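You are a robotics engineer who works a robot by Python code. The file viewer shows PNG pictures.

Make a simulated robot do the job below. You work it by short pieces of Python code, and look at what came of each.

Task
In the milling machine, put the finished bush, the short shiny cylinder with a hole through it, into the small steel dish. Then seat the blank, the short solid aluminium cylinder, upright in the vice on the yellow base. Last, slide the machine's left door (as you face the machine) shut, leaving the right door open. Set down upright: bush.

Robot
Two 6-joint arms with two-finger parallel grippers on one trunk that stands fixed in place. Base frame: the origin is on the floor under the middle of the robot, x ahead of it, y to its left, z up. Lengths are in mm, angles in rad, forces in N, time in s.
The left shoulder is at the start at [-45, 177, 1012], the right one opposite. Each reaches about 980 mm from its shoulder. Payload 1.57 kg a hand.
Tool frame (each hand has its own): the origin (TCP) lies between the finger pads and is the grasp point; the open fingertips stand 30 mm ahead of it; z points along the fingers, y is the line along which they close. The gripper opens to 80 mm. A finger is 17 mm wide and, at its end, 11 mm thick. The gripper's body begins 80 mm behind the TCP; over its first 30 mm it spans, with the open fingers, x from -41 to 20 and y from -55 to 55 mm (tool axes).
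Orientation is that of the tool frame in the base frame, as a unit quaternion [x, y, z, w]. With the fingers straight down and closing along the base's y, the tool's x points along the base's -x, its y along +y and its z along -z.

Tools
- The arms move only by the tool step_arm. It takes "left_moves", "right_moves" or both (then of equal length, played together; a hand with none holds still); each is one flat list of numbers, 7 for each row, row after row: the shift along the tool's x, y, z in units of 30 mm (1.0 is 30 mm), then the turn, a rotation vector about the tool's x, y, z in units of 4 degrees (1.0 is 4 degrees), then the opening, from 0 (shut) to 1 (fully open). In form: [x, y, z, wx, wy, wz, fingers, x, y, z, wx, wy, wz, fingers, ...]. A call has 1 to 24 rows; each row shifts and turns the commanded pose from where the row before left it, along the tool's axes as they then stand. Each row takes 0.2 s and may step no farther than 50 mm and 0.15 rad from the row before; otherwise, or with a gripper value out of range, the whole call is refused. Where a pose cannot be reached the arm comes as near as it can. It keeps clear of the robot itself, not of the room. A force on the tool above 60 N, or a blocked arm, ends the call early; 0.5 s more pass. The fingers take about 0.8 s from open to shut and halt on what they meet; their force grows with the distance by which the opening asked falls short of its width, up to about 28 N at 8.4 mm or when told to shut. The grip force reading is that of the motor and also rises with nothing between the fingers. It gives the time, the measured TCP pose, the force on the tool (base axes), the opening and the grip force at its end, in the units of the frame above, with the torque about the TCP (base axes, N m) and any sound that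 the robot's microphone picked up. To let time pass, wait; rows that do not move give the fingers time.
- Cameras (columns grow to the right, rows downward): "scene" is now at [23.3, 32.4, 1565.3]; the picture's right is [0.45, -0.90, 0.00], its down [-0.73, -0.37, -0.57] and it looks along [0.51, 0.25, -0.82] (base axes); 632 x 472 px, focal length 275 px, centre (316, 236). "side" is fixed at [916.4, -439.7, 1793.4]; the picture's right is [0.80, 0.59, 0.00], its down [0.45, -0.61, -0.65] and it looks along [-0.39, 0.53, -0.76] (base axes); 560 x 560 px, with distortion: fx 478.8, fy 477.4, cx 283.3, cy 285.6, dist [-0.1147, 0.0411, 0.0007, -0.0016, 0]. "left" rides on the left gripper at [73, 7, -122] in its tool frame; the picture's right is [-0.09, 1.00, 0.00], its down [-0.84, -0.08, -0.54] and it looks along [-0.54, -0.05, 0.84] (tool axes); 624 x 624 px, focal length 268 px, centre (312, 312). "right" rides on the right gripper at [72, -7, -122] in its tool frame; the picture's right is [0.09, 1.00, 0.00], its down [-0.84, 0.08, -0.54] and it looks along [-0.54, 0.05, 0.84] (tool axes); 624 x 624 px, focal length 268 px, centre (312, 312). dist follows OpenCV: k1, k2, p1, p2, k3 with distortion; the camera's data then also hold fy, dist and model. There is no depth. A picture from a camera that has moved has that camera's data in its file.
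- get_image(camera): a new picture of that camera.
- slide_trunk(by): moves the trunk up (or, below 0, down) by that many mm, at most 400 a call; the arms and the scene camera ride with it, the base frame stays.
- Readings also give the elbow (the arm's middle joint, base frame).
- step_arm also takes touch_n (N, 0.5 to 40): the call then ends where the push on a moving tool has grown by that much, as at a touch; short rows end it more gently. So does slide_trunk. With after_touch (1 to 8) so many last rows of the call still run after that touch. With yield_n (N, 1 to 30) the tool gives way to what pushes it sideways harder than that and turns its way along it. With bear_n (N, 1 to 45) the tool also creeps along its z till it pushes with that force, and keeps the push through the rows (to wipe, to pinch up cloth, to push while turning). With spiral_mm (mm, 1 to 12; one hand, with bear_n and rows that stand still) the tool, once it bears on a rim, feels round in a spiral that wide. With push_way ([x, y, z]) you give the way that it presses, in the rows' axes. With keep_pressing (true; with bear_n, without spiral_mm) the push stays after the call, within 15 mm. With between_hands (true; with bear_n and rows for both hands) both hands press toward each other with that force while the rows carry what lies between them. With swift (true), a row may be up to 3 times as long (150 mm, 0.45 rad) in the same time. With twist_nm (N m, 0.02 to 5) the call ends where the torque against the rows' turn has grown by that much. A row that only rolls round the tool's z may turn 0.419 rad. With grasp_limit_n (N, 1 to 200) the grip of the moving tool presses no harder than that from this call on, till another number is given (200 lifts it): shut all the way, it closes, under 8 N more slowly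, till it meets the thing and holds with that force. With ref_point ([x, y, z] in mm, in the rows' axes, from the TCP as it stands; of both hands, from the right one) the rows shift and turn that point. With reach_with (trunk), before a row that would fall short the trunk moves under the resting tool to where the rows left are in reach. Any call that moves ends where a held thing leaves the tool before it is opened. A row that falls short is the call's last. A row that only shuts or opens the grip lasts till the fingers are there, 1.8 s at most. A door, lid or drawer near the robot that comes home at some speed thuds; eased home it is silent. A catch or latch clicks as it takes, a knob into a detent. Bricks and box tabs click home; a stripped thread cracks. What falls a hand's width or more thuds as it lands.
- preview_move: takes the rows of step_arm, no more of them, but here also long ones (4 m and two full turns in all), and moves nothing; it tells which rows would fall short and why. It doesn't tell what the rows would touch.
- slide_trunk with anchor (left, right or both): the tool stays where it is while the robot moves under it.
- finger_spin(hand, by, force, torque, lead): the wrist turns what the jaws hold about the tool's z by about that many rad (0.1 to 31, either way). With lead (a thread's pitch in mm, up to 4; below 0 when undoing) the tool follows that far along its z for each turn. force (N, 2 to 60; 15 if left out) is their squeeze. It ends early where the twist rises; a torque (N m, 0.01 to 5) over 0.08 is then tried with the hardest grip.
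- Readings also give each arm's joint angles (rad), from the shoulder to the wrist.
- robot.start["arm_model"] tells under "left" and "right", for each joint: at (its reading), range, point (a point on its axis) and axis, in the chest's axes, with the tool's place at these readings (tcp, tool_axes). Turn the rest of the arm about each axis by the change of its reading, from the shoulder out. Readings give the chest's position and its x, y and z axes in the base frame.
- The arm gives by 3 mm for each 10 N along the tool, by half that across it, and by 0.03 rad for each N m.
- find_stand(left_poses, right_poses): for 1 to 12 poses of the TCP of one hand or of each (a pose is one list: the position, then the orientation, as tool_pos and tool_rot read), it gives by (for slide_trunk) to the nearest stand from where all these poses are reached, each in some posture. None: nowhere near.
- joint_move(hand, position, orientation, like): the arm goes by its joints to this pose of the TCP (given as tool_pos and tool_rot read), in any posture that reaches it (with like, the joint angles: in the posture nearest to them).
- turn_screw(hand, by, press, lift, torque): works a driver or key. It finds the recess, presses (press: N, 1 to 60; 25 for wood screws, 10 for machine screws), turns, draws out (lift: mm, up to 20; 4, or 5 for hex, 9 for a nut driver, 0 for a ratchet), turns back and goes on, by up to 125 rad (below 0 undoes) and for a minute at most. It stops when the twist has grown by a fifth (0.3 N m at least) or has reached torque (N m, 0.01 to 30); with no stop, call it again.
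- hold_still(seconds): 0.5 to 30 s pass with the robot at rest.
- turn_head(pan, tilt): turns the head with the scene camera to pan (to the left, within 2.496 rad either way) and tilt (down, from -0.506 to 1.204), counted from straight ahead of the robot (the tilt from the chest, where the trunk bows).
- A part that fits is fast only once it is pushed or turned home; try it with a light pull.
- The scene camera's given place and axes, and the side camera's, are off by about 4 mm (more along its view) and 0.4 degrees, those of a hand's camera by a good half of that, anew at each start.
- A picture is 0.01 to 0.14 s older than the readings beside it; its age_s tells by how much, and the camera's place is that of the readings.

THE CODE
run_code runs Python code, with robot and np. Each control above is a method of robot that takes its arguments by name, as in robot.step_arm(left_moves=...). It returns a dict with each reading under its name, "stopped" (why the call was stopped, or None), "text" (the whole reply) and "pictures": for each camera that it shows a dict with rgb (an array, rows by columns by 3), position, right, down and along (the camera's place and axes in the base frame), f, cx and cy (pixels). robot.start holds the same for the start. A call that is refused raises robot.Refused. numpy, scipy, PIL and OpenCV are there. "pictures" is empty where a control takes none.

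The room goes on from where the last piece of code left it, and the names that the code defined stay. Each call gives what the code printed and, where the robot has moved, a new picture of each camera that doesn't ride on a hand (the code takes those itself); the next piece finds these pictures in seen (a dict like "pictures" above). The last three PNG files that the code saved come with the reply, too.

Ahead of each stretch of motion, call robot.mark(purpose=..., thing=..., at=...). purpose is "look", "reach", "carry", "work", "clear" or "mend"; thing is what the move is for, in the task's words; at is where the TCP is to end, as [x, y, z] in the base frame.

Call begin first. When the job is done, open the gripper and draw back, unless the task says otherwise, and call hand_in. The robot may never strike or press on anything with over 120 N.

Request:
begin()

```text
The code runs in /workdir/runs/start0.
time: 0.0
left_tool_pos: [327.1, 348.1, 1306.0]
left_tool_rot: [0.0, 1.0, 0.0, 0.0]
left_contact_force: [-0.2, -0.3, -0.4]
left_wrist_torque: [-0.03, 0.01, 0.0]
left_finger_gap: 80.2
left_finger_force: 0.1
left_joint angles: [0.511, 0.049, 0.0, 0.831, 0.061, 1.463, -0.515]
left_elbow: [11.9, 184.4, 1351.9]
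right_tool_pos: [286.6, -2.4, 1362.9]
right_tool_rot: [0.0, 1.0, 0.0, -0.001]
right_contact_force: [-0.2, 0.9, -0.3]
right_wrist_torque: [-0.01, 0.03, -0.02]
right_finger_gap: 80.2
right_finger_force: 0.0
right_joint angles: [-0.593, 0.117, 0.0, 0.574, -0.07, 1.468, 0.599]
right_elbow: [31.7, -154.0, 1344.5]
trunk travel left (down, up): [-293.0, 35.0]
chest position: [-75.0, 1.1, 1015.7]
chest axes: [[0.9924, 0.0, -0.1232], [0.0, 1.0, 0.0], [0.1232, 0.0, 0.9924]]
head pan, tilt: [0.463, 0.962]
at 0 s; pictures: scene, side
```

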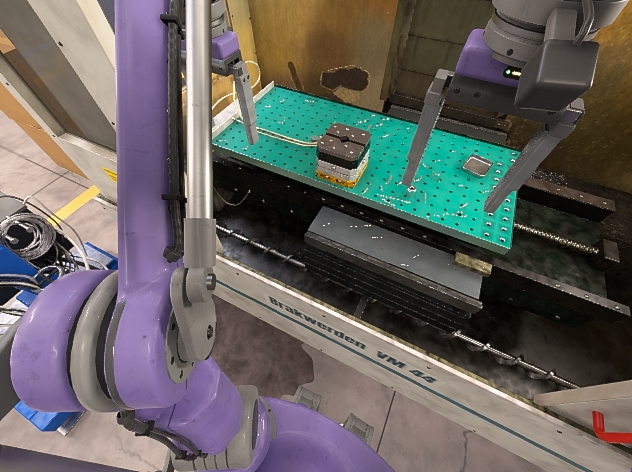

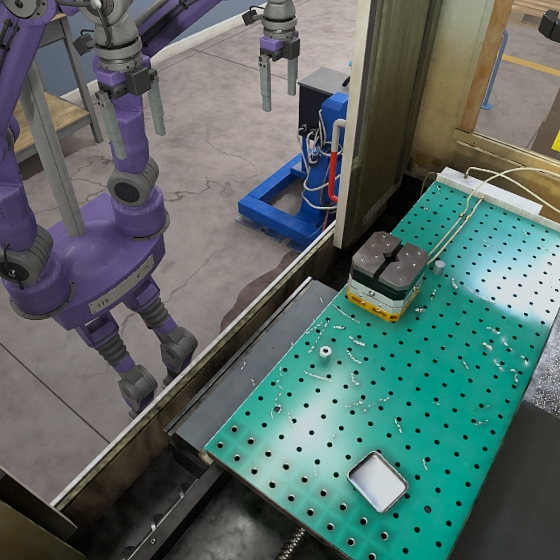

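```python
import numpy as np, cv2, json
from PIL import Image
print(robot.start.keys())
print(robot.start['text'])
print(robot.start['arm_model'])
P={}
for c in ['scene','side','left','right']:
    r=robot.get_image(camera=c)
    p=r['pictures'][c]
    P[c]=p
    print(c,{k:v for k,v in p.items() if k!='rgb'})
    Image.fromarray(p['rgb']).save(f'{c}0.png')
def up(p,box,s,name):
    im=Image.fromarray(p['rgb']).crop(box); im=im.resize((im.width*s,im.height*s),Image.BICUBIC); im.save(name)
up(P['side'],(0,0,560,560),2,'a.png')
```

```text
dict_keys(['stopped', 'text', 'time', 'left_tool_pos', 'left_tool_rot', 'left_contact_force', 'left_wrist_torque', 'left_finger_gap', 'left_finger_force', 'left_joint angles', 'left_elbow', 'right_tool_pos', 'right_tool_rot', 'right_contact_force', 'right_wrist_torque', 'right_finger_gap', 'right_finger_force', 'right_joint angles', 'right_elbow', 'trunk travel left (down, up)', 'chest position', 'chest axes', 'head pan, tilt', 'pictures', 'arm_model'])
time: 0.0
left_tool_pos: [327.1, 348.1, 1306.0]
left_tool_rot: [0.0, 1.0, 0.0, 0.0]
left_contact_force: [-0.2, -0.3, -0.4]
left_wrist_torque: [-0.03, 0.01, 0.0]
left_finger_gap: 80.2
left_finger_force: 0.1
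left_joint angles: [0.511, 0.049, 0.0, 0.831, 0.061, 1.463, -0.515]
left_elbow: [11.9, 184.4, 1351.9]
right_tool_pos: [286.6, -2.4, 1362.9]
right_tool_rot: [0.0, 1.0, 0.0, -0.001]
right_contact_force: [-0.2, 0.9, -0.3]
right_wrist_torque: [-0.01, 0.03, -0.02]
right_finger_gap: 80.2
right_finger_force: 0.0
right_joint angles: [-0.593, 0.117, 0.0, 0.574, -0.07, 1.468, 0.599]
right_elbow: [31.7, -154.0, 1344.5]
trunk travel left (down, up): [-293.0, 35.0]
chest position: [-75.0, 1.1, 1015.7]
chest axes: [[0.9924, 0.0, -0.1232], [0.0, 1.0, 0.0], [0.1232, 0.0, 0.9924]]
head pan, tilt: [0.463, 0.962]
{'left': {'at': [0.51191, 0.04835, 0.0, 0.83043, 0.06074, 1.46311, -0.51505], 'range': [[-2.25147, 2.25147], [-0.90757, 1.46608], [0.0, 0.0], [0.48869, 2.9147], [-2.86234, 2.86234], [-2.00713, 2.00713], [-3.00197, 3.00197]], 'point': [[30.0, 176.6, -161.9], [30.0, 176.6, 0.0], [34.4, 179.0, 102.8], [44.5, 184.7, 342.8], [248.4, 299.2, 556.5], [335.6, 348.2, 556.5], [343.6, 348.2, 492.0]], 'axis': [[0.0, 0.0, 1.0], [0.0, 0.0, 0.0], [0.0, 0.0, 0.0], [0.0, 0.0, 0.0], [-0.8719, -0.4898, 0.0], [-0.4889, 0.8702, -0.0607], [-0.1232, 0.0, 0.9924]], 'slides': [False, False, False, False, False, False, False], 'tcp': [362.7, 348.2, 338.2], 'tool_axes': [[-0.9924, 0.0, -0.1232], [0.0, 1.0, 0.0], [0.1232, 0.0, -0.9924]]}, 'right': {'at': [-0.59428, 0.11764, 0.0, 0.57352, -0.06964, 1.46817, 0.59778], 'range': [[-2.25147, 2.25147], [-0.90757, 1.46608], [0.0, 0.0], [0.48869, 2.9147], [-2.86234, 2.86234], [-2.00713, 2.00713], [-3.00197, 3.00197]], 'point': [[30.0, -176.6, -161.9], [30.0, -176.6, 0.0], [40.0, -169.8, 102.3], [63.4, -154.0, 340.8], [205.8, -57.8, 606.9], [288.7, -1.8, 606.9], [296.7, -1.8, 542.4]], 'axis': [[0.0, 0.0, -1.0], [0.0, 0.0, 0.0], [0.0, 0.0, 0.0], [0.0, 0.0, 0.0], [0.8286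, 0.5599, 0.0], [-0.5585, 0.8266, -0.0695], [0.1236, 0.0, -0.9923]], 'slides': [False, False, False, False, False, False, False], 'tcp': [315.9, -1.8, 388.6], 'tool_axes': [[-0.9923, 0.0001, -0.1236], [0.0001, 1.0, 0.0], [0.1236, 0.0, -0.9923]]}}
scene {'position': array([  23.3,   32.4, 1565.3]), 'right': array([ 0.4455, -0.8953,  0.    ]), 'down': array([-0.7344, -0.3654, -0.572 ]), 'along': array([ 0.5121,  0.2548, -0.8203]), 'f': 275.1, 'cx': 316.0, 'cy': 236.0, 'age_s': 0.095}
side {'position': array([ 916.4, -439.7, 1793.4]), 'right': array([0.8048, 0.5935, 0.    ]), 'down': array([ 0.4486, -0.6084, -0.6547]), 'along': array([-0.3886,  0.5269, -0.7559]), 'f': 478.8, 'cx': 283.3, 'cy': 285.6, 'fy': 477.4, 'dist': array([-0.1147,  0.0411,  0.0007, -0.0016,  0.    ]), 'model': 'radial', 'age_s': 0.104}
left {'position': array([ 254. ,  353.8, 1426. ]), 'right': array([0.0917, 0.9958, 0.0017]), 'down': array([ 0.8376, -0.0781,  0.5406]), 'along': array([ 0.5385, -0.0482, -0.8413]), 'f': 268.1, 'cx': 312.0, 'cy': 312.0, 'age_s': 0.099}
right {'position': array([ 213.7,   -7.9, 1485.3]), 'right': array([-9.150e-02,  9.958e-01,  5.000e-04]), 'down': array([0.8356, 0.0765, 0.544 ]), 'along': array([ 0.5417,  0.0503, -0.8391]), 'f': 268.1, 'cx': 312.0, 'cy': 312.0, 'age_s': 0.105}
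at 0 s; pictures: left0.png, right0.png, a.png
```

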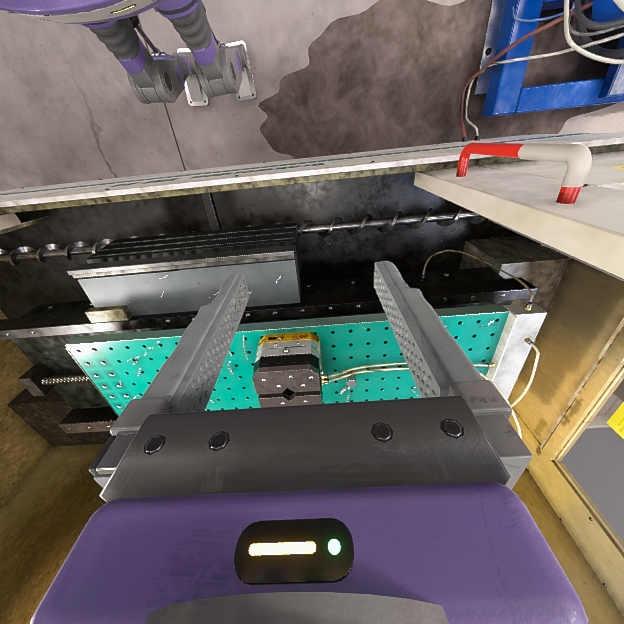

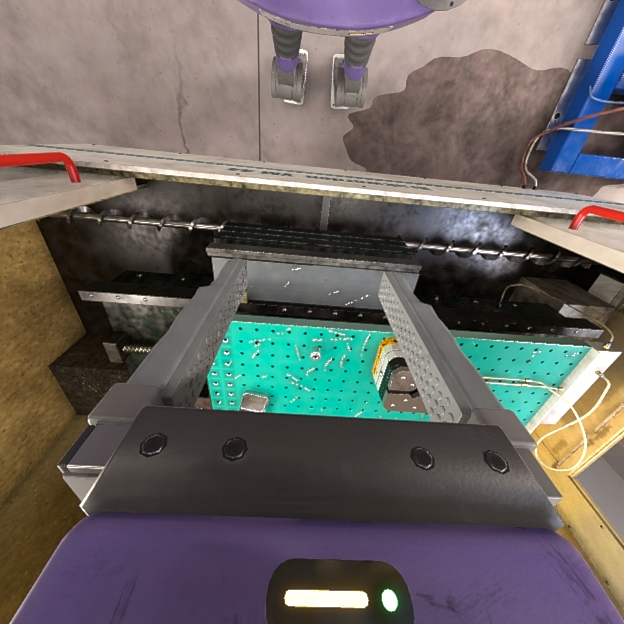

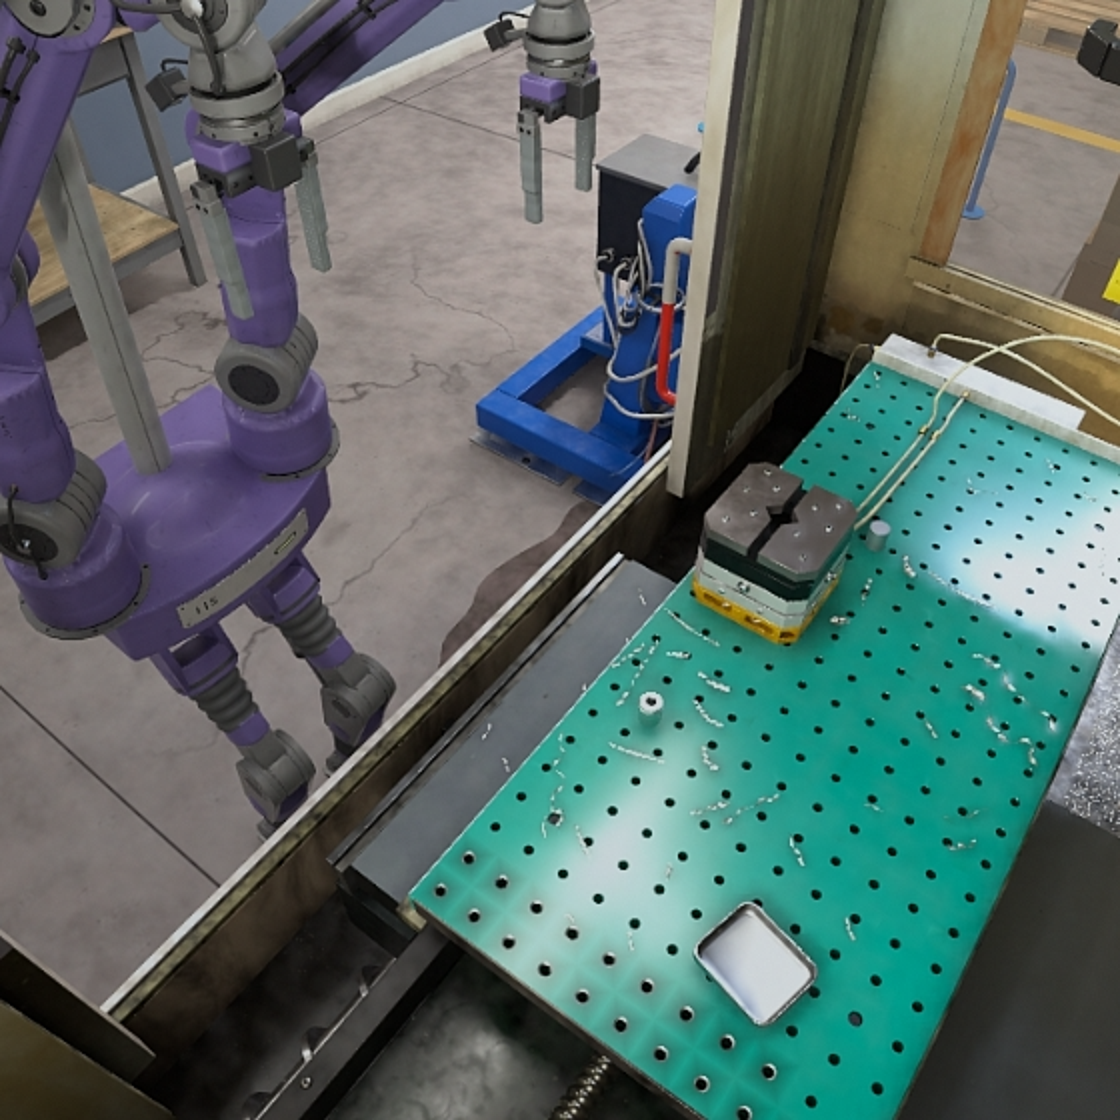

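```python
from PIL import ImageDraw
def crop(p,box,s,grid=10):
    im=Image.fromarray(p['rgb']).crop(box); im=im.resize((im.width*s,im.height*s),Image.BICUBIC)
    d=ImageDraw.Draw(im)
    if grid:
        for u in range((box[0]//grid+1)*grid,box[2],grid):
            x=(u-box[0]+0.5)*s; d.line([(x,0),(x,6)],fill=(255,255,0)); d.text((x-8,7),str(u),fill=(255,255,0))
        for v in range((box[1]//grid+1)*grid,box[3],grid):
            y=(v-box[1]+0.5)*s; d.line([(0,y),(6,y)],fill=(255,255,0)); d.text((8,y-5),str(v),fill=(255,255,0))
    return im
def cat(ims,name):
    W=sum(i.width for i in ims); H=max(i.height for i in ims)
    o=Image.new('RGB',(W,H)); x=0
    for i in ims: o.paste(i,(x,0)); x+=i.width
    o.save(name)
crop(P['side'],(300,215,460,375),7).save('a.png')
crop(P['scene'],(300,110,510,220),6).save('b.png')
cat([crop(P['left'],(245,320,375,410),6),crop(P['right'],(230,320,430,420),4)],'c.png')
```

```text
at 0 s; pictures: a.png, b.png, c.png
```

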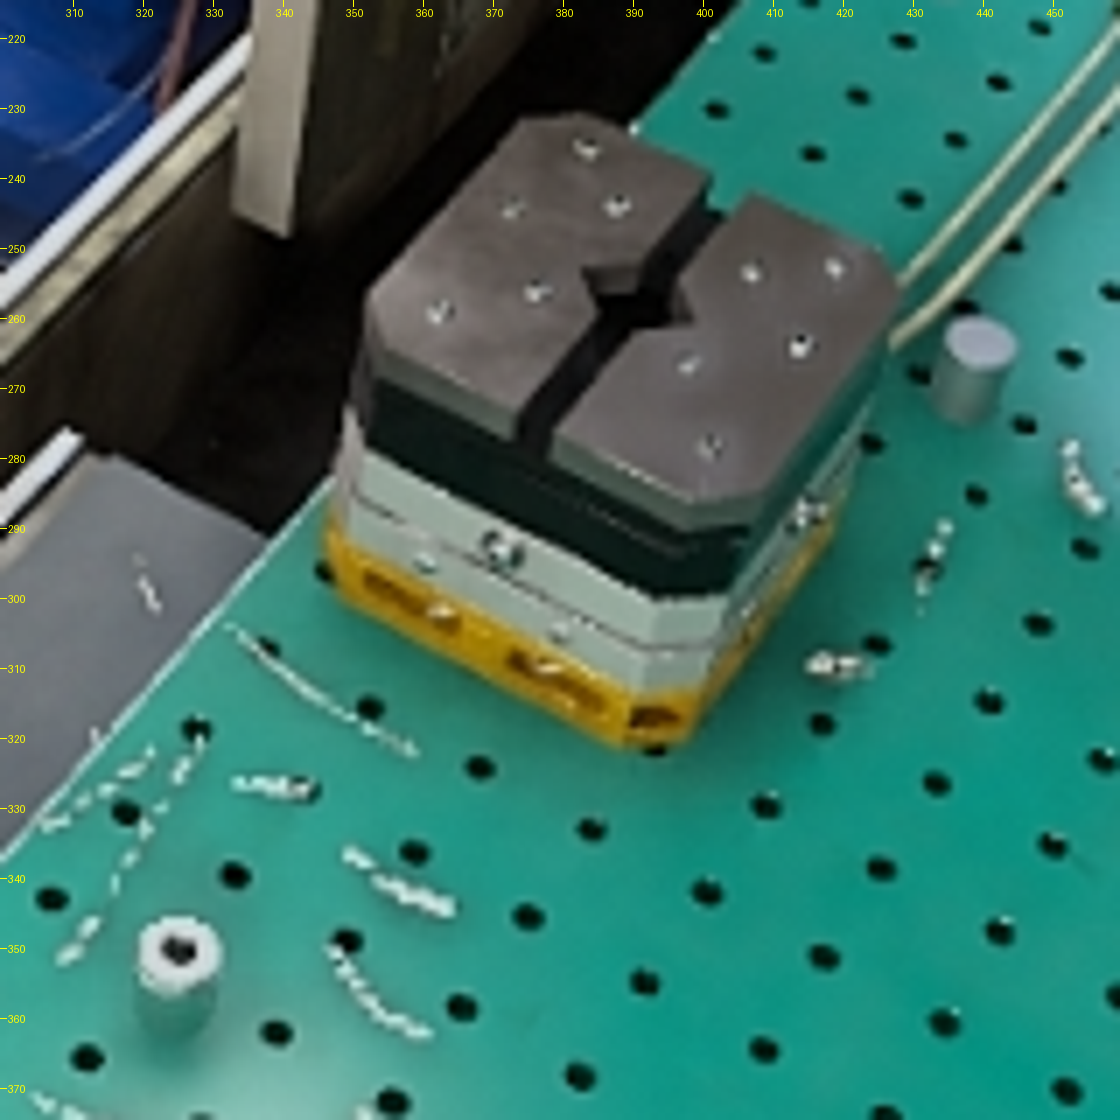

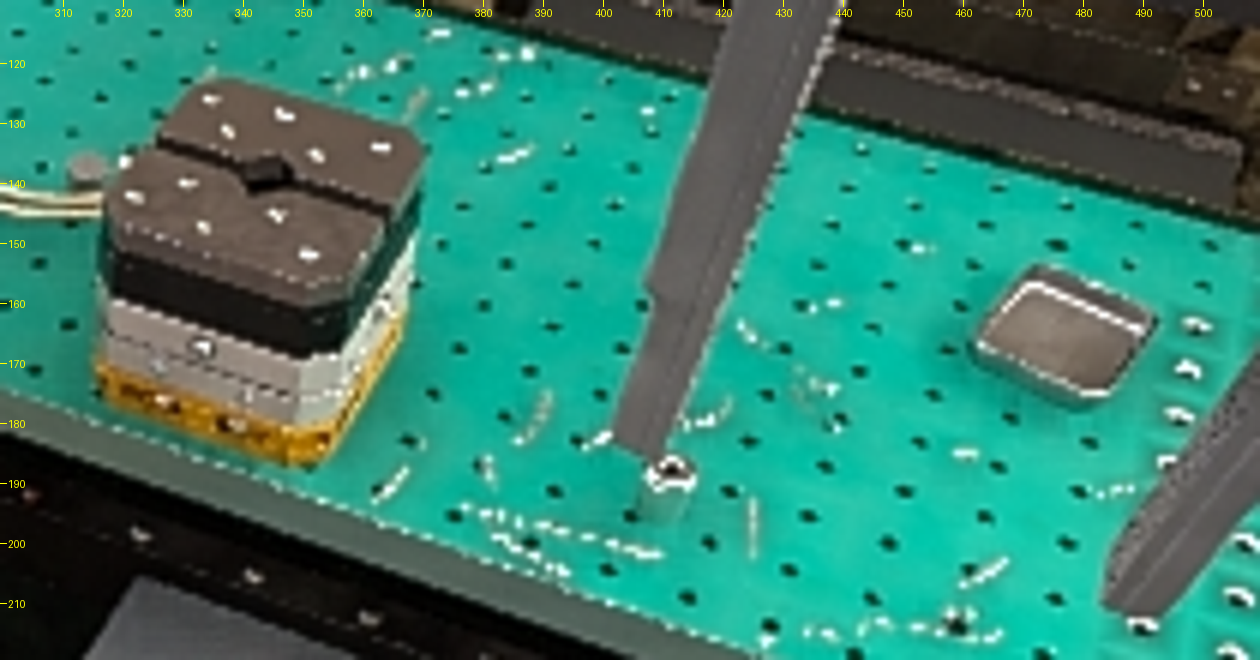

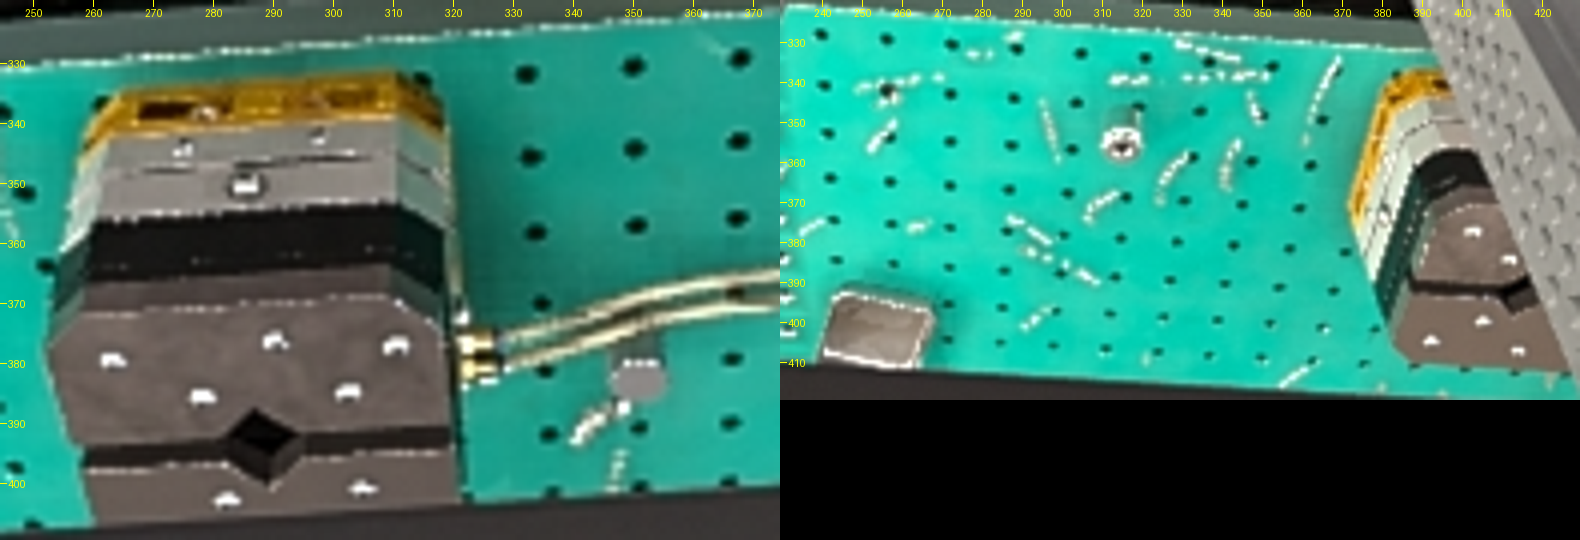

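```python
from scipy.spatial.transform import Rotation as Rot
from scipy.optimize import least_squares
OFF=0.5
def camR(p):
    R=np.array([p['right'],p['down'],p['along']]).T
    U,S,Vt=np.linalg.svd(R); return U@Vt
def ray(p,u,v):
    if 'dist' in p:
        K=np.array([[p['f'],0,p['cx']],[0,p['fy'],p['cy']],[0,0,1]])
        x,y=cv2.undistortPoints(np.array([[[u+OFF,v+OFF]]],float),K,np.array(p['dist'],float))[0,0]
    else:
        x=(u+OFF-p['cx'])/p['f']; y=(v+OFF-p['cy'])/p['f']
    d=camR(p)@np.array([x,y,1.]); return np.array(p['position'],float),d/np.linalg.norm(d)
def proj(p,X):
    X=np.atleast_2d(np.array(X,float)); c=(X-p['position'])@camR(p)
    if 'dist' in p:
        K=np.array([[p['f'],0,p['cx']],[0,p['fy'],p['cy']],[0,0,1]])
        uv=cv2.projectPoints(c,np.zeros(3),np.zeros(3),K,np.array(p['dist'],float))[0][:,0]
    else:
        uv=c[:,:2]/c[:,2:]*p['f']+[p['cx'],p['cy']]
    return uv-OFF
def tri(obs,verbose=True):
    A=np.zeros((3,3));b=np.zeros(3)
    for p,u,v in obs:
        o,d=ray(p,u,v); M=np.eye(3)-np.outer(d,d); A+=M; b+=M@o
    X=np.linalg.solve(A,b)
    if verbose: print(X.round(1),[ (proj(p,X)[0]-[u,v]).round(1).tolist() for p,u,v in obs])
    return X
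def onz(p,u,v,z):
    o,d=ray(p,u,v); return o+d*(z-o[2])/d[2]
S,D,L,R_=P['scene'],P['side'],P['left'],P['right']
print('bush top'); tri([(D,325.1,350.3),(S,411.3,188),(R_,314.9,355.6)])
print('blank top'); tri([(D,439.6,263.3),(S,314,137.3),(L,350.8,383)])
print('vice pocket'); tri([(D,390.3,256.6),(S,344.2,138.2),(L,288.2,393.8)])
print('screws')
tri([(D,362,259),(S,351,151.7),(L,263.2,379.5),(R_,402.5,377.4)])
tri([(D,383,235.7),(S,321.8,142),(L,310.5,377)])
tri([(D,376,256.3),(S,345.7,145.3),(L,278.3,385.5),(R_,412,384.4)])
tri([(D,387.6,243.8),(S,330.8,140),(L,302.4,384.8)])
tri([(D,397.6,266.5),(S,352.3,135.3),(L,282.4,402.7),(R_,405.3,399.7)])
tri([(D,406.8,253.6),(S,337.4,131.3),(L,304.8,400.8)])
tri([(D,401,278.3),(S,363,134),(R_,392.3,404.6)])
crop(P['side'],(335,440,420,520),10).save('a.png')
crop(P['scene'],(450,140,510,190),14).save('b.png')
```

```text
bush top
[670.1  39.7 978.6] [[0.4, -0.4], [-0.7, -0.5], [-1.3, -0.6]]
blank top
[756.3 403.9 978. ] [[-0.5, 0.3], [-0.3, 0.4], [0.3, 1.1]]
vice pocket
[ 679.4  267.7 1065.9] [[-0.2, 0.3], [-0.8, 0.9], [-0.4, 1.9]]
screws
[ 633.5  227.5 1067.2] [[0.2, -0.9], [-0.8, 0.1], [0.4, 2.0], [-2.1, -1.7]]
[ 635.1  317.4 1065.8] [[-0.0, -0.1], [-0.3, 0.9], [0.0, 1.5]]
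[ 653.3  253.3 1066.8] [[0.2, -1.1], [-1.3, 0.0], [0.3, 2.1], [-2.8, -1.8]]
[ 655.8  299.3 1065.6] [[-0.3, 0.3], [-0.6, 0.7], [-0.1, 1.6]]
[ 704.9  253.5 1067. ] [[0.2, -0.9], [-1.1, 0.1], [0.3, 2.2], [-2.3, -1.9]]
[ 703.6  299.  1064.8] [[-0.1, 0.1], [-0.5, 0.8], [-0.1, 1.4]]
[ 726.7  227.7 1068. ] [[0.5, -1.1], [-0.9, -0.6], [-2.3, -1.1]]
at 0 s; pictures: a.png, b.png
```

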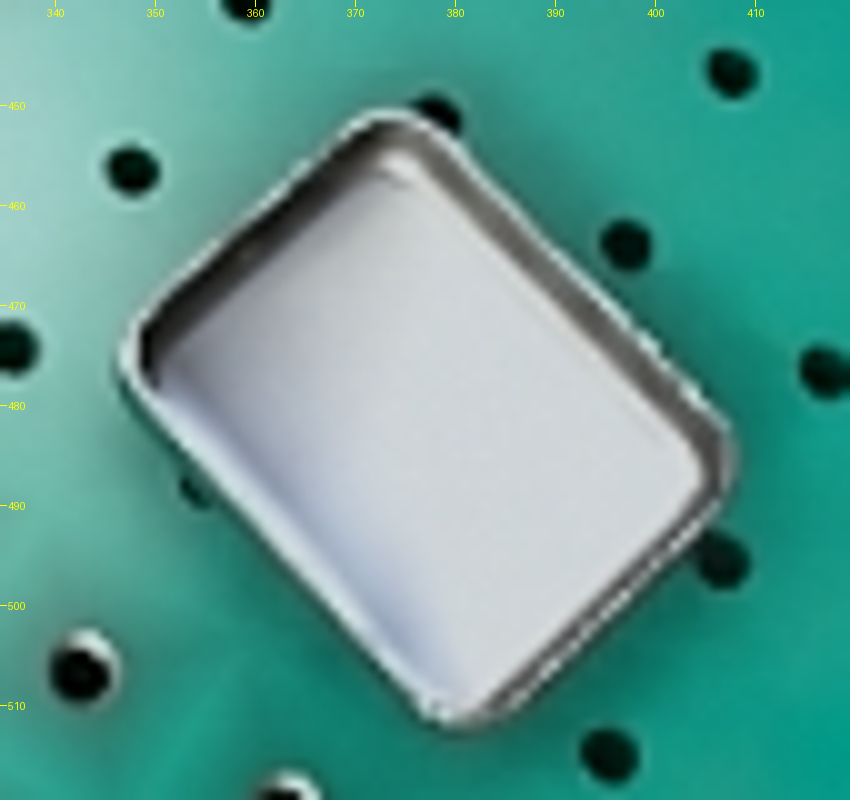

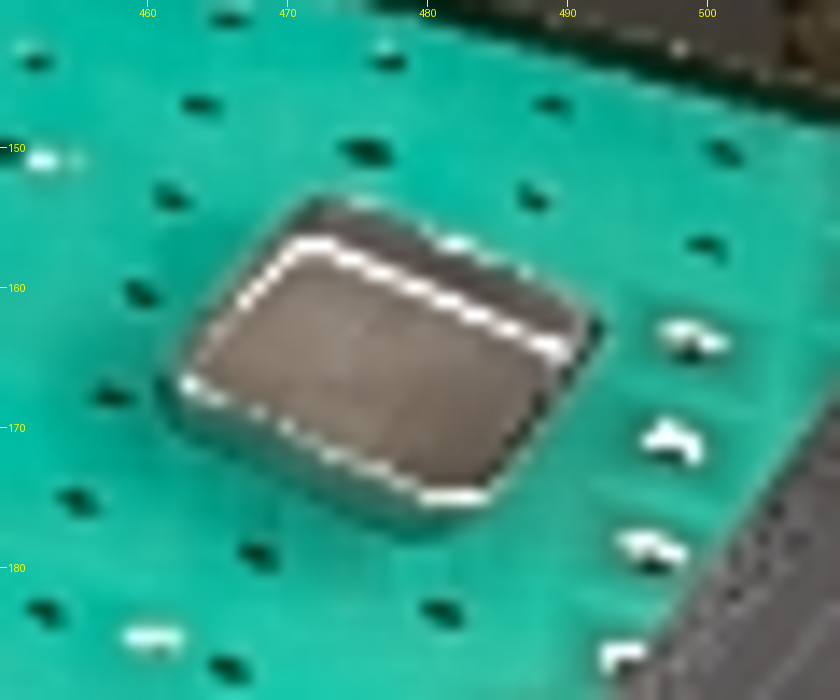

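```python
from scipy import ndimage as ndi
def holes(p,amin=2,amax=400,k=15):
    a=p['rgb'].astype(float); g=a[...,1]
    bg=np.stack([cv2.medianBlur(p['rgb'][...,i].copy(),k) for i in range(3)],-1).astype(float)
    green=(bg[...,1]-bg[...,0]>45)&(bg[...,1]>bg[...,2]-5)&(bg[...,1]>90)
    dark=(bg[...,1]-g)/np.maximum(bg[...,1],1)
    lab,n=ndi.label(dark>0.3)
    out=[]
    for i,s in enumerate(ndi.find_objects(lab)):
        m=lab[s]==i+1
        if not amin<=m.sum()<=amax: continue
        if green[s][m].mean()<0.99: continue
        if dark[s][m].max()<0.5: continue
        h,w=m.shape
        if max(h,w)>3*min(h,w)+1: continue
        s2=(slice(max(s[0].start-2,0),s[0].stop+2),slice(max(s[1].start-2,0),s[1].stop+2))
        if (a[s2][...,0]-bg[s2][...,0]).max()>50: continue
        wgt=np.clip(dark[s2]-0.15,0,None)
        yy,xx=np.mgrid[0:wgt.shape[0],0:wgt.shape[1]]
        out.append([(xx*wgt).sum()/wgt.sum()+s2[1].start,(yy*wgt).sum()/wgt.sum()+s2[0].start])
    return np.array(out)
H={c:holes(P[c]) for c in P}
print({c:len(H[c]) for c in H})
import matplotlib; matplotlib.use('Agg'); import matplotlib.pyplot as plt
plt.figure(figsize=(16,9))
for c in H:
    X=np.array([onz(P[c],u,v,948) for u,v in H[c]]); plt.plot(-X[:,1],X[:,0],'.',label=c)
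plt.legend(); plt.axis('equal'); plt.grid(); plt.tight_layout(); plt.savefig('a.png')
```

```text
{'scene': 92, 'side': 123, 'left': 45, 'right': 58}
Traceback (most recent call last):
  File "code4", line 25, in <module>
    import matplotlib; matplotlib.use('Agg'); import matplotlib.pyplot as plt
    ^^^^^^^^^^^^^^^^^
ModuleNotFoundError: No module named 'matplotlib'
at 0 s; pictures: none, as the robot has not moved
```

```python
def rect(p,z,xr,yr,s=1.0,grid=50):
    xs=np.arange(xr[1],xr[0],-1/s); ys=np.arange(yr[1],yr[0],-1/s)
    XX,YY=np.meshgrid(xs,ys,indexing='ij')
    uv=proj(p,np.stack([XX.ravel(),YY.ravel(),np.full(XX.size,z)],1)).astype(np.float32)
    im=cv2.remap(p['rgb'],uv[:,0].reshape(XX.shape),uv[:,1].reshape(XX.shape),cv2.INTER_CUBIC)
    im=Image.fromarray(im); d=ImageDraw.Draw(im)
    for x in range(int(xr[0]//grid+1)*grid,int(xr[1]),grid):
        r=(xr[1]-x)*s; d.line([(0,r),(8,r)],fill=(255,255,0)); d.text((10,r-5),str(x),fill=(255,255,0))
    for y in range(int(yr[0]//grid+1)*grid,int(yr[1]),grid):
        c=(yr[1]-y)*s; d.line([(c,0),(c,8)],fill=(255,255,0)); d.text((c-8,10),str(y),fill=(255,255,0))
    return im
im=rect(D,948,(550,1100),(-300,900),1.3); d=ImageDraw.Draw(im)
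for c,col in zip(H,['red','white','blue','yellow']):
    for u,v in H[c]:
        X=onz(P[c],u,v,948); x,y=(900-X[1])*1.3,(1100-X[0])*1.3
        d.ellipse([x-2,y-2,x+2,y+2],fill=col)
im.save('a.png')
```

```text
at 0 s; pictures: a.png
```

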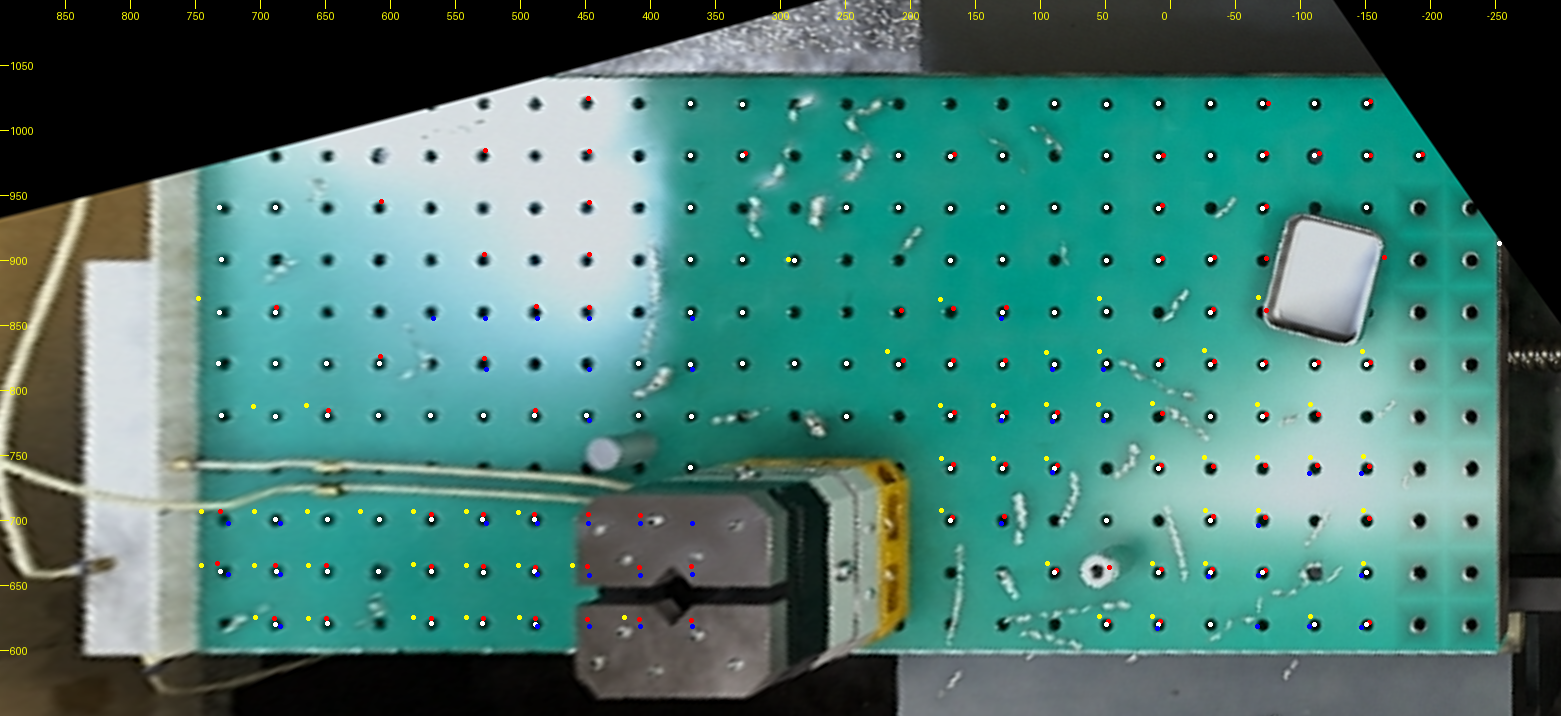

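```python
def corr(p,e):
    q=dict(p); R=camR(p); R2=R@Rot.from_rotvec(e[3:6]).as_matrix()
    q['position']=np.array(p['position'])+R@e[:3]; q['right'],q['down'],q['along']=R2.T
    return q
cams=['scene','side','left','right']
E={c:np.zeros(6) for c in cams}
G=np.array([620.5,9.0,948,0.0])
def gridpt(G,ij):
    c,s=np.cos(G[3]),np.sin(G[3]); a=ij*40.
    return np.c_[G[0]+c*a[:,0]-s*a[:,1],G[1]+s*a[:,0]+c*a[:,1],np.full(len(a),G[2])]
views=[(c,P[c],H[c]) for c in cams]
def assoc(c,p,h,tol):
    q=corr(p,E[c]); X=np.array([onz(q,u,v,G[2]) for u,v in h])
    ij=np.round((X[:,:2]-G[:2])/40); err=np.linalg.norm(gridpt(G,ij)-X,axis=1)
    ok=(err<tol)&(ij[:,0]>=0)&(ij[:,0]<=10)&(ij[:,1]>=-4)&(ij[:,1]<=17)
    return ij[ok],h[ok]
def BA(tol):
    global G
    A=[assoc(c,p,h,tol) for c,p,h in views]
    def res(x):
        r=[]
        for (c,p,h),(ij,uv) in zip(views,A):
            k=cams.index(c); r.append(((proj(corr(p,x[4+6*k:10+6*k]),gridpt(x[:4],ij))-uv)/0.4).ravel())
        for k,c in enumerate(cams):
            s=1 if k<2 else 0.55
            r.append(x[4+6*k:10+6*k]/(s*np.array([2.5,2.5,4,.005,.005,.005])))
        return np.concatenate(r)
    x0=np.r_[G,np.concatenate([E[c] for c in cams])]
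    def res2(x):
        r=res(x); n=len(r)-24; a=r[:n]; r[:n]=np.sign(a)*np.sqrt(2*(np.sqrt(1+a*a)-1)); return r
    s=least_squares(res2,x0,x_scale=np.r_[1,1,1,.002,np.tile([1,1,1,.002,.002,.002],4)])
    G=s.x[:4]
    for k,c in enumerate(cams): E[c]=s.x[4+6*k:10+6*k]
    print('G',G.round(4),[len(a[0]) for a in A],'rms',np.sqrt(np.mean(res(s.x)[:-24]**2))*.4, 'med',np.median(np.abs(res(s.x)[:-24]))*.4)
BA(13);BA(8);BA(3)
for c in cams: print(c,E[c][:3].round(1),np.degrees(E[c][3:]).round(2))
S,D,L,R_=[corr(P[c],E[c]) for c in cams]
print('bush top'); bush=tri([(D,325.1,350.3),(S,411.3,188),(R_,314.9,355.6)])
print('blank top'); blank=tri([(D,439.6,263.3),(S,314,137.3),(L,350.8,383)])
print('vice pocket'); pocket=tri([(D,390.3,256.6),(S,344.2,138.2),(L,288.2,393.8)])
print('V tips')
tri([(D,382.4,252.6),(L,287,387.3),(S,341.5,141)])
tri([(D,398.7,260.3),(L,289,400.3),(S,346.5,135.4)])
print('dish rim corners')
tri([(D,373,451),(S,462.5,167),(R_,244,393.3)])
tri([(D,347.2,475),(S,483,175),(R_,266.5,396.5)])
tri([(D,380,511.5),(S,492,162)])
tri([(D,407.5,485),(S,472.5,153.7)])
```

```text
G [6.207218e+02 9.374100e+00 9.495866e+02 4.000000e-04] [88, 115, 43, 40] rms 0.13642858709519332 med 0.0493995029895018
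G [6.206154e+02 9.500400e+00 9.494845e+02 3.000000e-04] [88, 115, 43, 54] rms 0.09550453435501018 med 0.04931557348891147
G [6.206154e+02 9.500400e+00 9.494845e+02 3.000000e-04] [88, 115, 43, 54] rms 0.09550456674488447 med 0.049315300841669796
scene [-0.9  0.8  0.4] [ 0.06 -0.07 -0.22]
side [ 0.4  0.7 -0. ] [ 0.08  0.04 -0.07]
left [ 1.4  0.8 -5.4] [-0.15  0.02 -0.05]
right [-1.6 -0.8  4.4] [ 0.21 -0.15  0.11]
bush top
[669.7  40.  977.1] [[-0.3, 0.2], [-0.0, 0.2], [0.3, 0.5]]
blank top
[756.9 406.4 979.2] [[-0.2, 0.1], [0.2, -0.1], [0.3, -0.1]]
vice pocket
[ 680.   269.4 1067.2] [[0.1, -0.0], [-0.2, 0.4], [-0.1, 0.6]]
V tips
[ 660.9  269.7 1068.3] [[0.2, -0.3], [-0.2, 1.0], [-0.2, 0.9]]
[ 699.1  269.4 1066.7] [[-0.4, 0.3], [0.3, 0.1], [0.0, -0.2]]
dish rim corners
[ 844.1 -104.7  973.3] [[-10.8, 5.6], [8.3, 1.5], [14.6, 4.3]]
[ 842.8 -123.6  961.5] [[7.9, -7.9], [-7.8, -1.6], [-13.9, -2.9]]
[ 916.9 -164.5  965.8] [[0.7, -0.5], [0.3, 0.3]]
[933.1 -99.9 965.6] [[-0.1, 0.0], [-0.0, -0.0]]
at 0 s; pictures: none, as the robot has not moved
```

```python
cat([rect(D,965.7,(820,950),(-190,-60),4,10),rect(D,978,(640,700),(10,70),8,10),rect(D,979,(720,785),(375,440),8,10)],'a.png')
cat([rect(D,1067,(640,720),(230,310),7,10),rect(L,1067,(640,720),(230,310),7,10),rect(S,1067,(640,720),(230,310),7,10)],'b.png')
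cat([crop(D,(300,90,420,270),5),crop(L,(400,110,624,290),4,20)],'c.png')
```

```text
at 0 s; pictures: a.png, b.png, c.png
```

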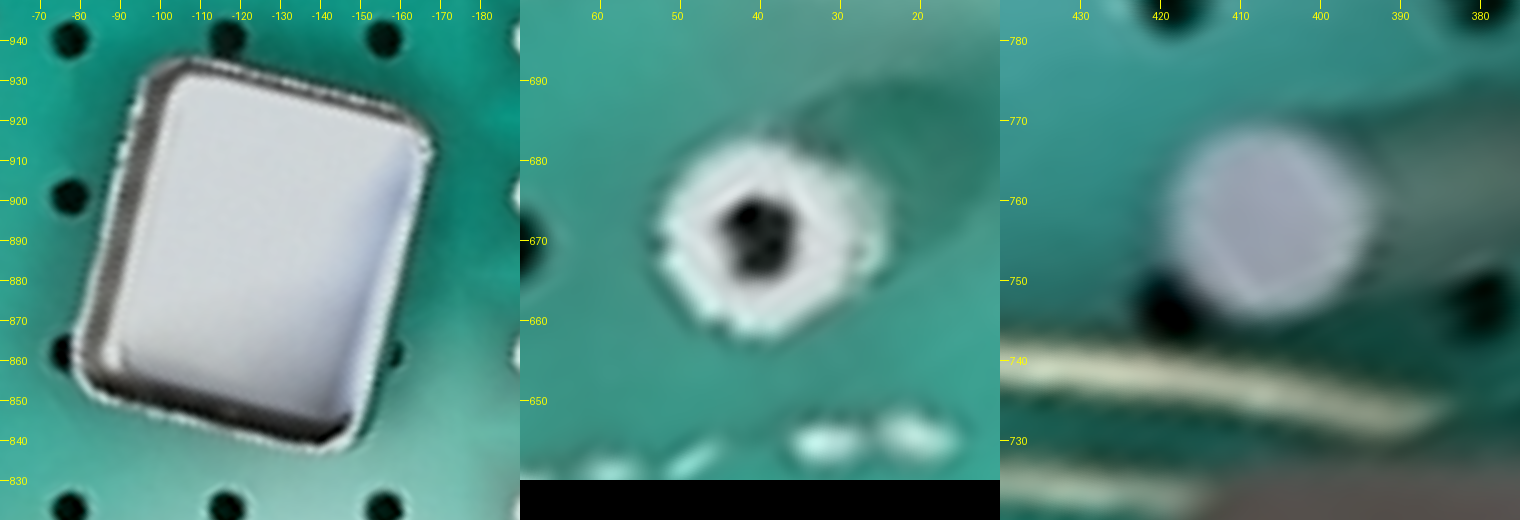

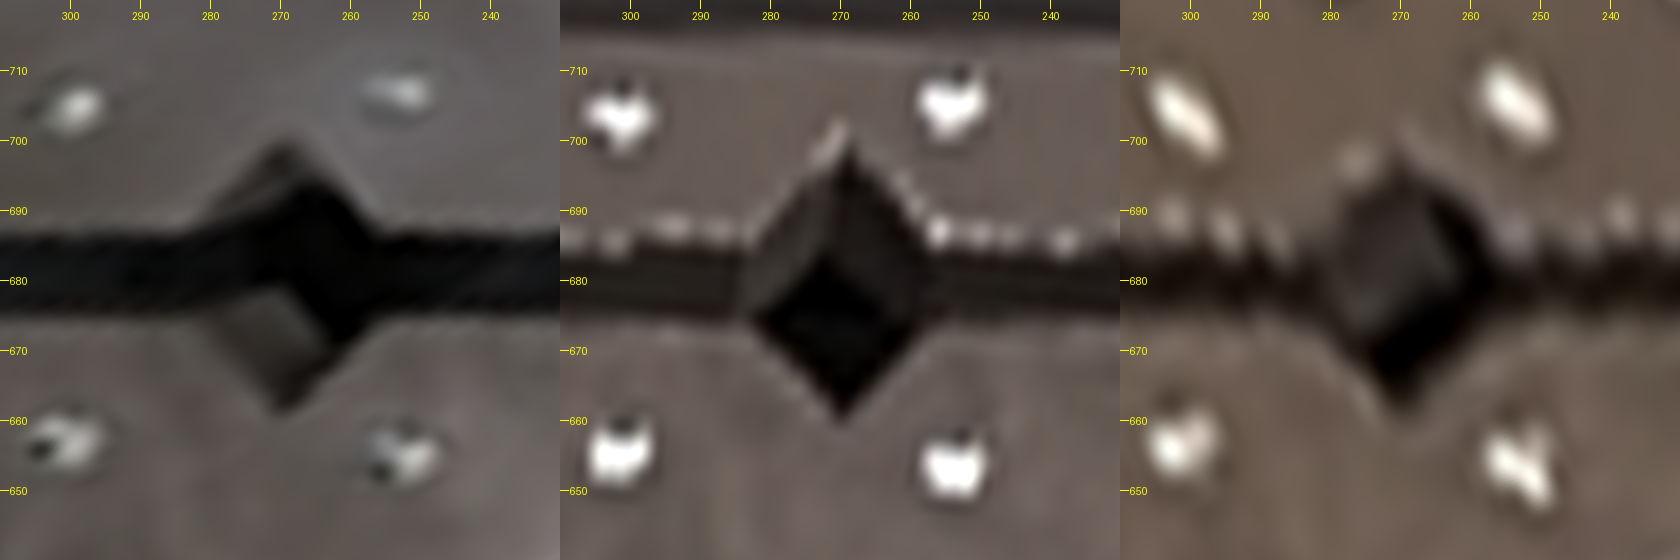

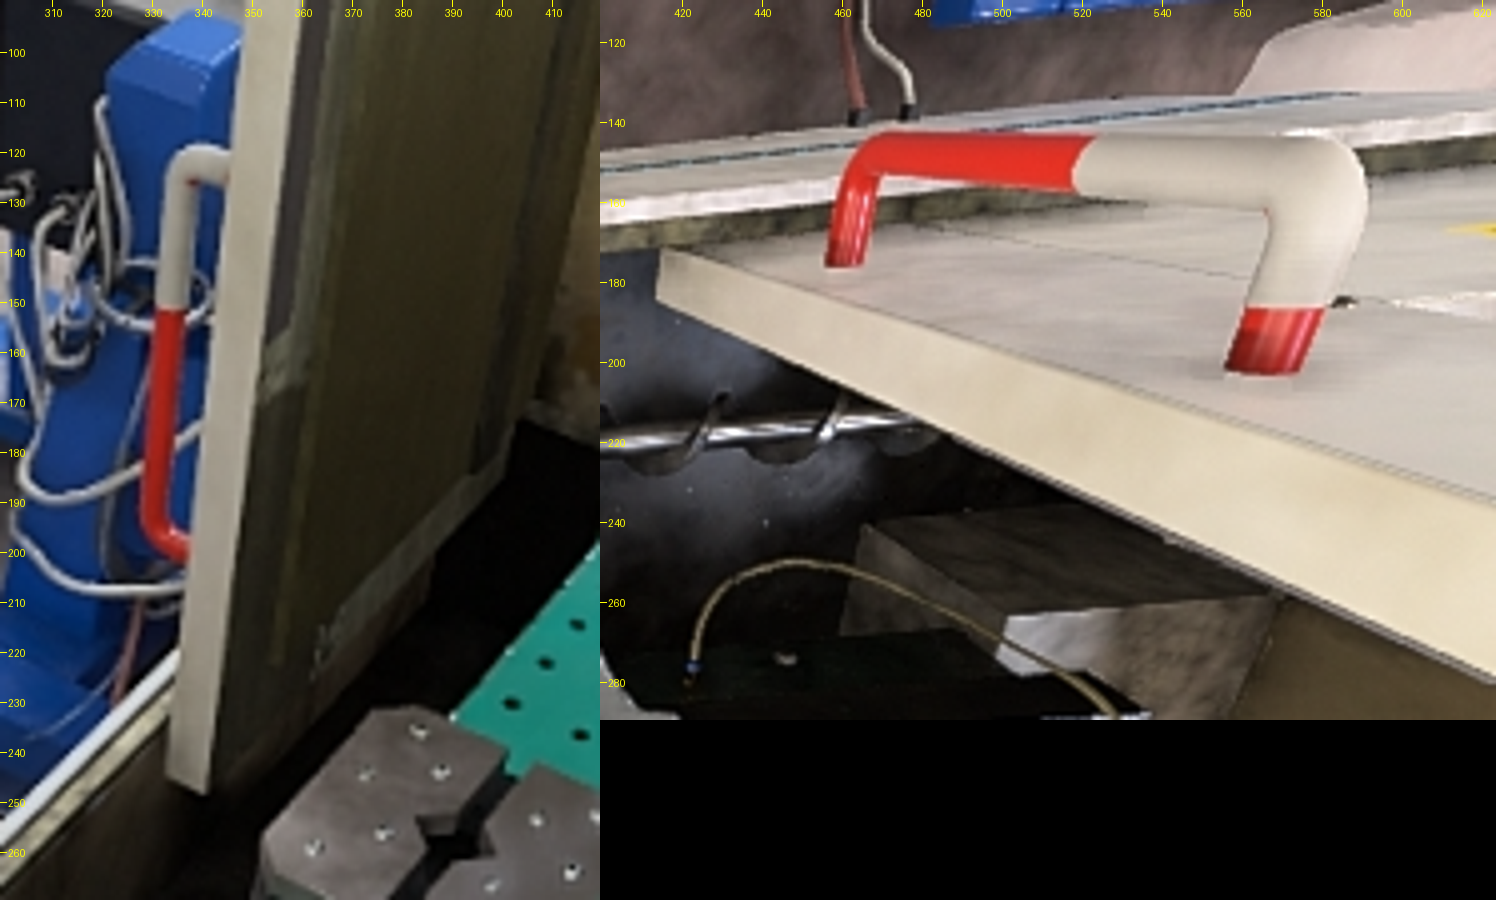

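```python
print('handle top bend'); tri([(D,336.5,123),(L,579,153)])
print('colour change'); tri([(D,333.7,150.5),(L,521,150)])
print('handle low bend'); tri([(D,330.5,196),(L,466,149)])
print('door bottom corner outer'); tri([(D,333,244.5),(L,414.5,171.3)])
print('door bottom corner inner'); tri([(D,341,248.3),(L,413.5,184)])
cat([crop(R_,(0,130,160,250),5,20),crop(R_,(480,170,624,290),5,20)],'a.png')
crop(S,(0,0,632,472),2,50).save('b.png')
```

```text
handle top bend
[ 295.1  668.4 1065.1] [[-0.0, 0.0], [0.1, 0.1]]
colour change
[295.4 662.7 972.6] [[-0.6, 0.3], [1.1, 0.8]]
handle low bend
[298.6 666.2 797. ] [[-0.0, 0.0], [0.0, 0.0]]
door bottom corner outer
[350.3 621.2 637.1] [[-0.3, 0.1], [0.3, 0.3]]
door bottom corner inner
[381.5 623.  635.4] [[-0.4, 0.2], [0.4, 0.4]]
at 0 s; pictures: a.png, b.png
```

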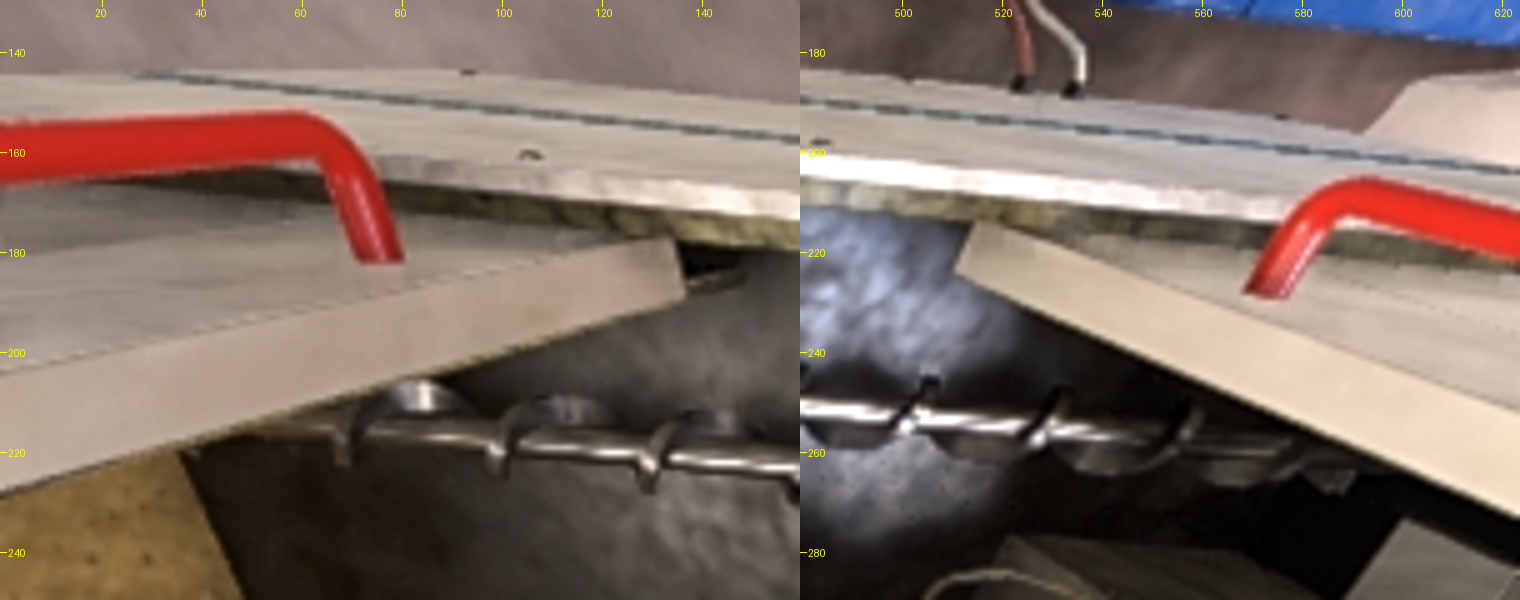

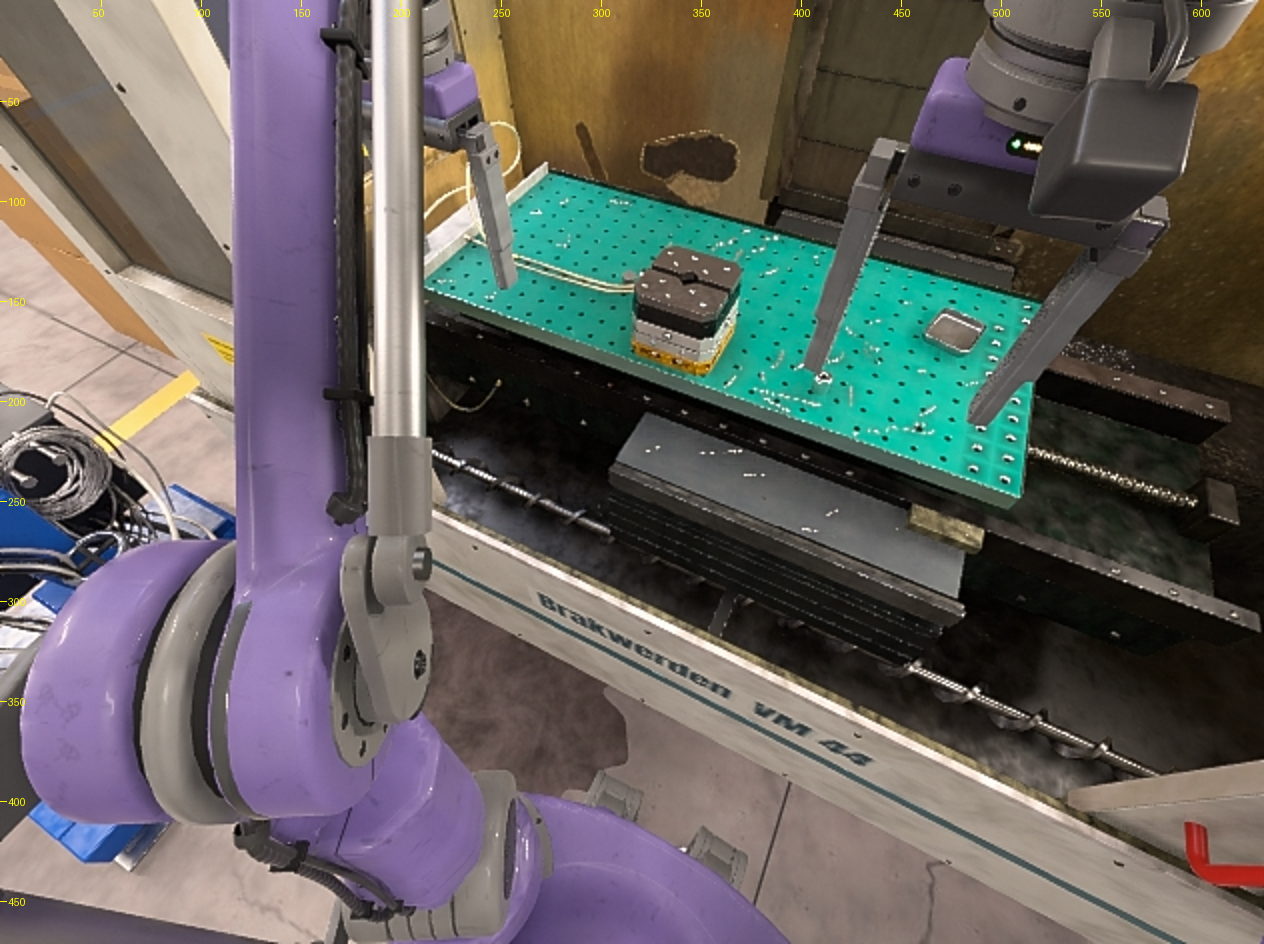

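```python
print('right door corner'); tri([(R_,133.5,177),(S,533,404)]); tri([(R_,136,188.5),(S,535.5,394.5)])
print(onz(R_,133.5,177,637))
robot.mark(purpose='look',thing='milling machine spindle and door opening',at=[286.6,-2.4,1362.9])
r=robot.turn_head(pan=0.25,tilt=0.42)
print(r['text'])
```

```text
right door corner
[ 346.5 -490.1  659.8] [[0.1, -0.0], [0.1, 0.0]]
[ 377.2 -496.9  653.5] [[-0.7, 0.0], [-0.7, -0.2]]
[ 350.18473728 -503.85456957  637.        ]
time: 1.4
left_tool_pos: [327.1, 348.1, 1306.0]
left_tool_rot: [0.0, 1.0, 0.0, 0.0]
left_contact_force: [-0.2, -0.2, 0.8]
left_wrist_torque: [-0.03, -0.01, 0.0]
left_finger_gap: 80.2
left_finger_force: 0.1
left_joint angles: [0.511, 0.049, 0.0, 0.831, 0.061, 1.463, -0.515]
left_elbow: [11.9, 184.4, 1351.9]
right_tool_pos: [286.6, -2.4, 1362.9]
right_tool_rot: [0.0, 1.0, 0.0, -0.001]
right_contact_force: [-0.8, -0.7, 0.0]
right_wrist_torque: [-0.06, 0.04, -0.01]
right_finger_gap: 80.2
right_finger_force: 0.0
right_joint angles: [-0.593, 0.117, 0.0, 0.574, -0.07, 1.468, 0.599]
right_elbow: [31.7, -154.0, 1344.5]
trunk travel left (down, up): [-293.0, 35.0]
chest position: [-75.0, 1.1, 1015.7]
chest axes: [[0.9924, 0.0, -0.1232], [0.0, 1.0, 0.0], [0.1232, 0.0, 0.9924]]
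head pan, tilt: [0.25, 0.421]
at 1 s; pictures: scene, side
```

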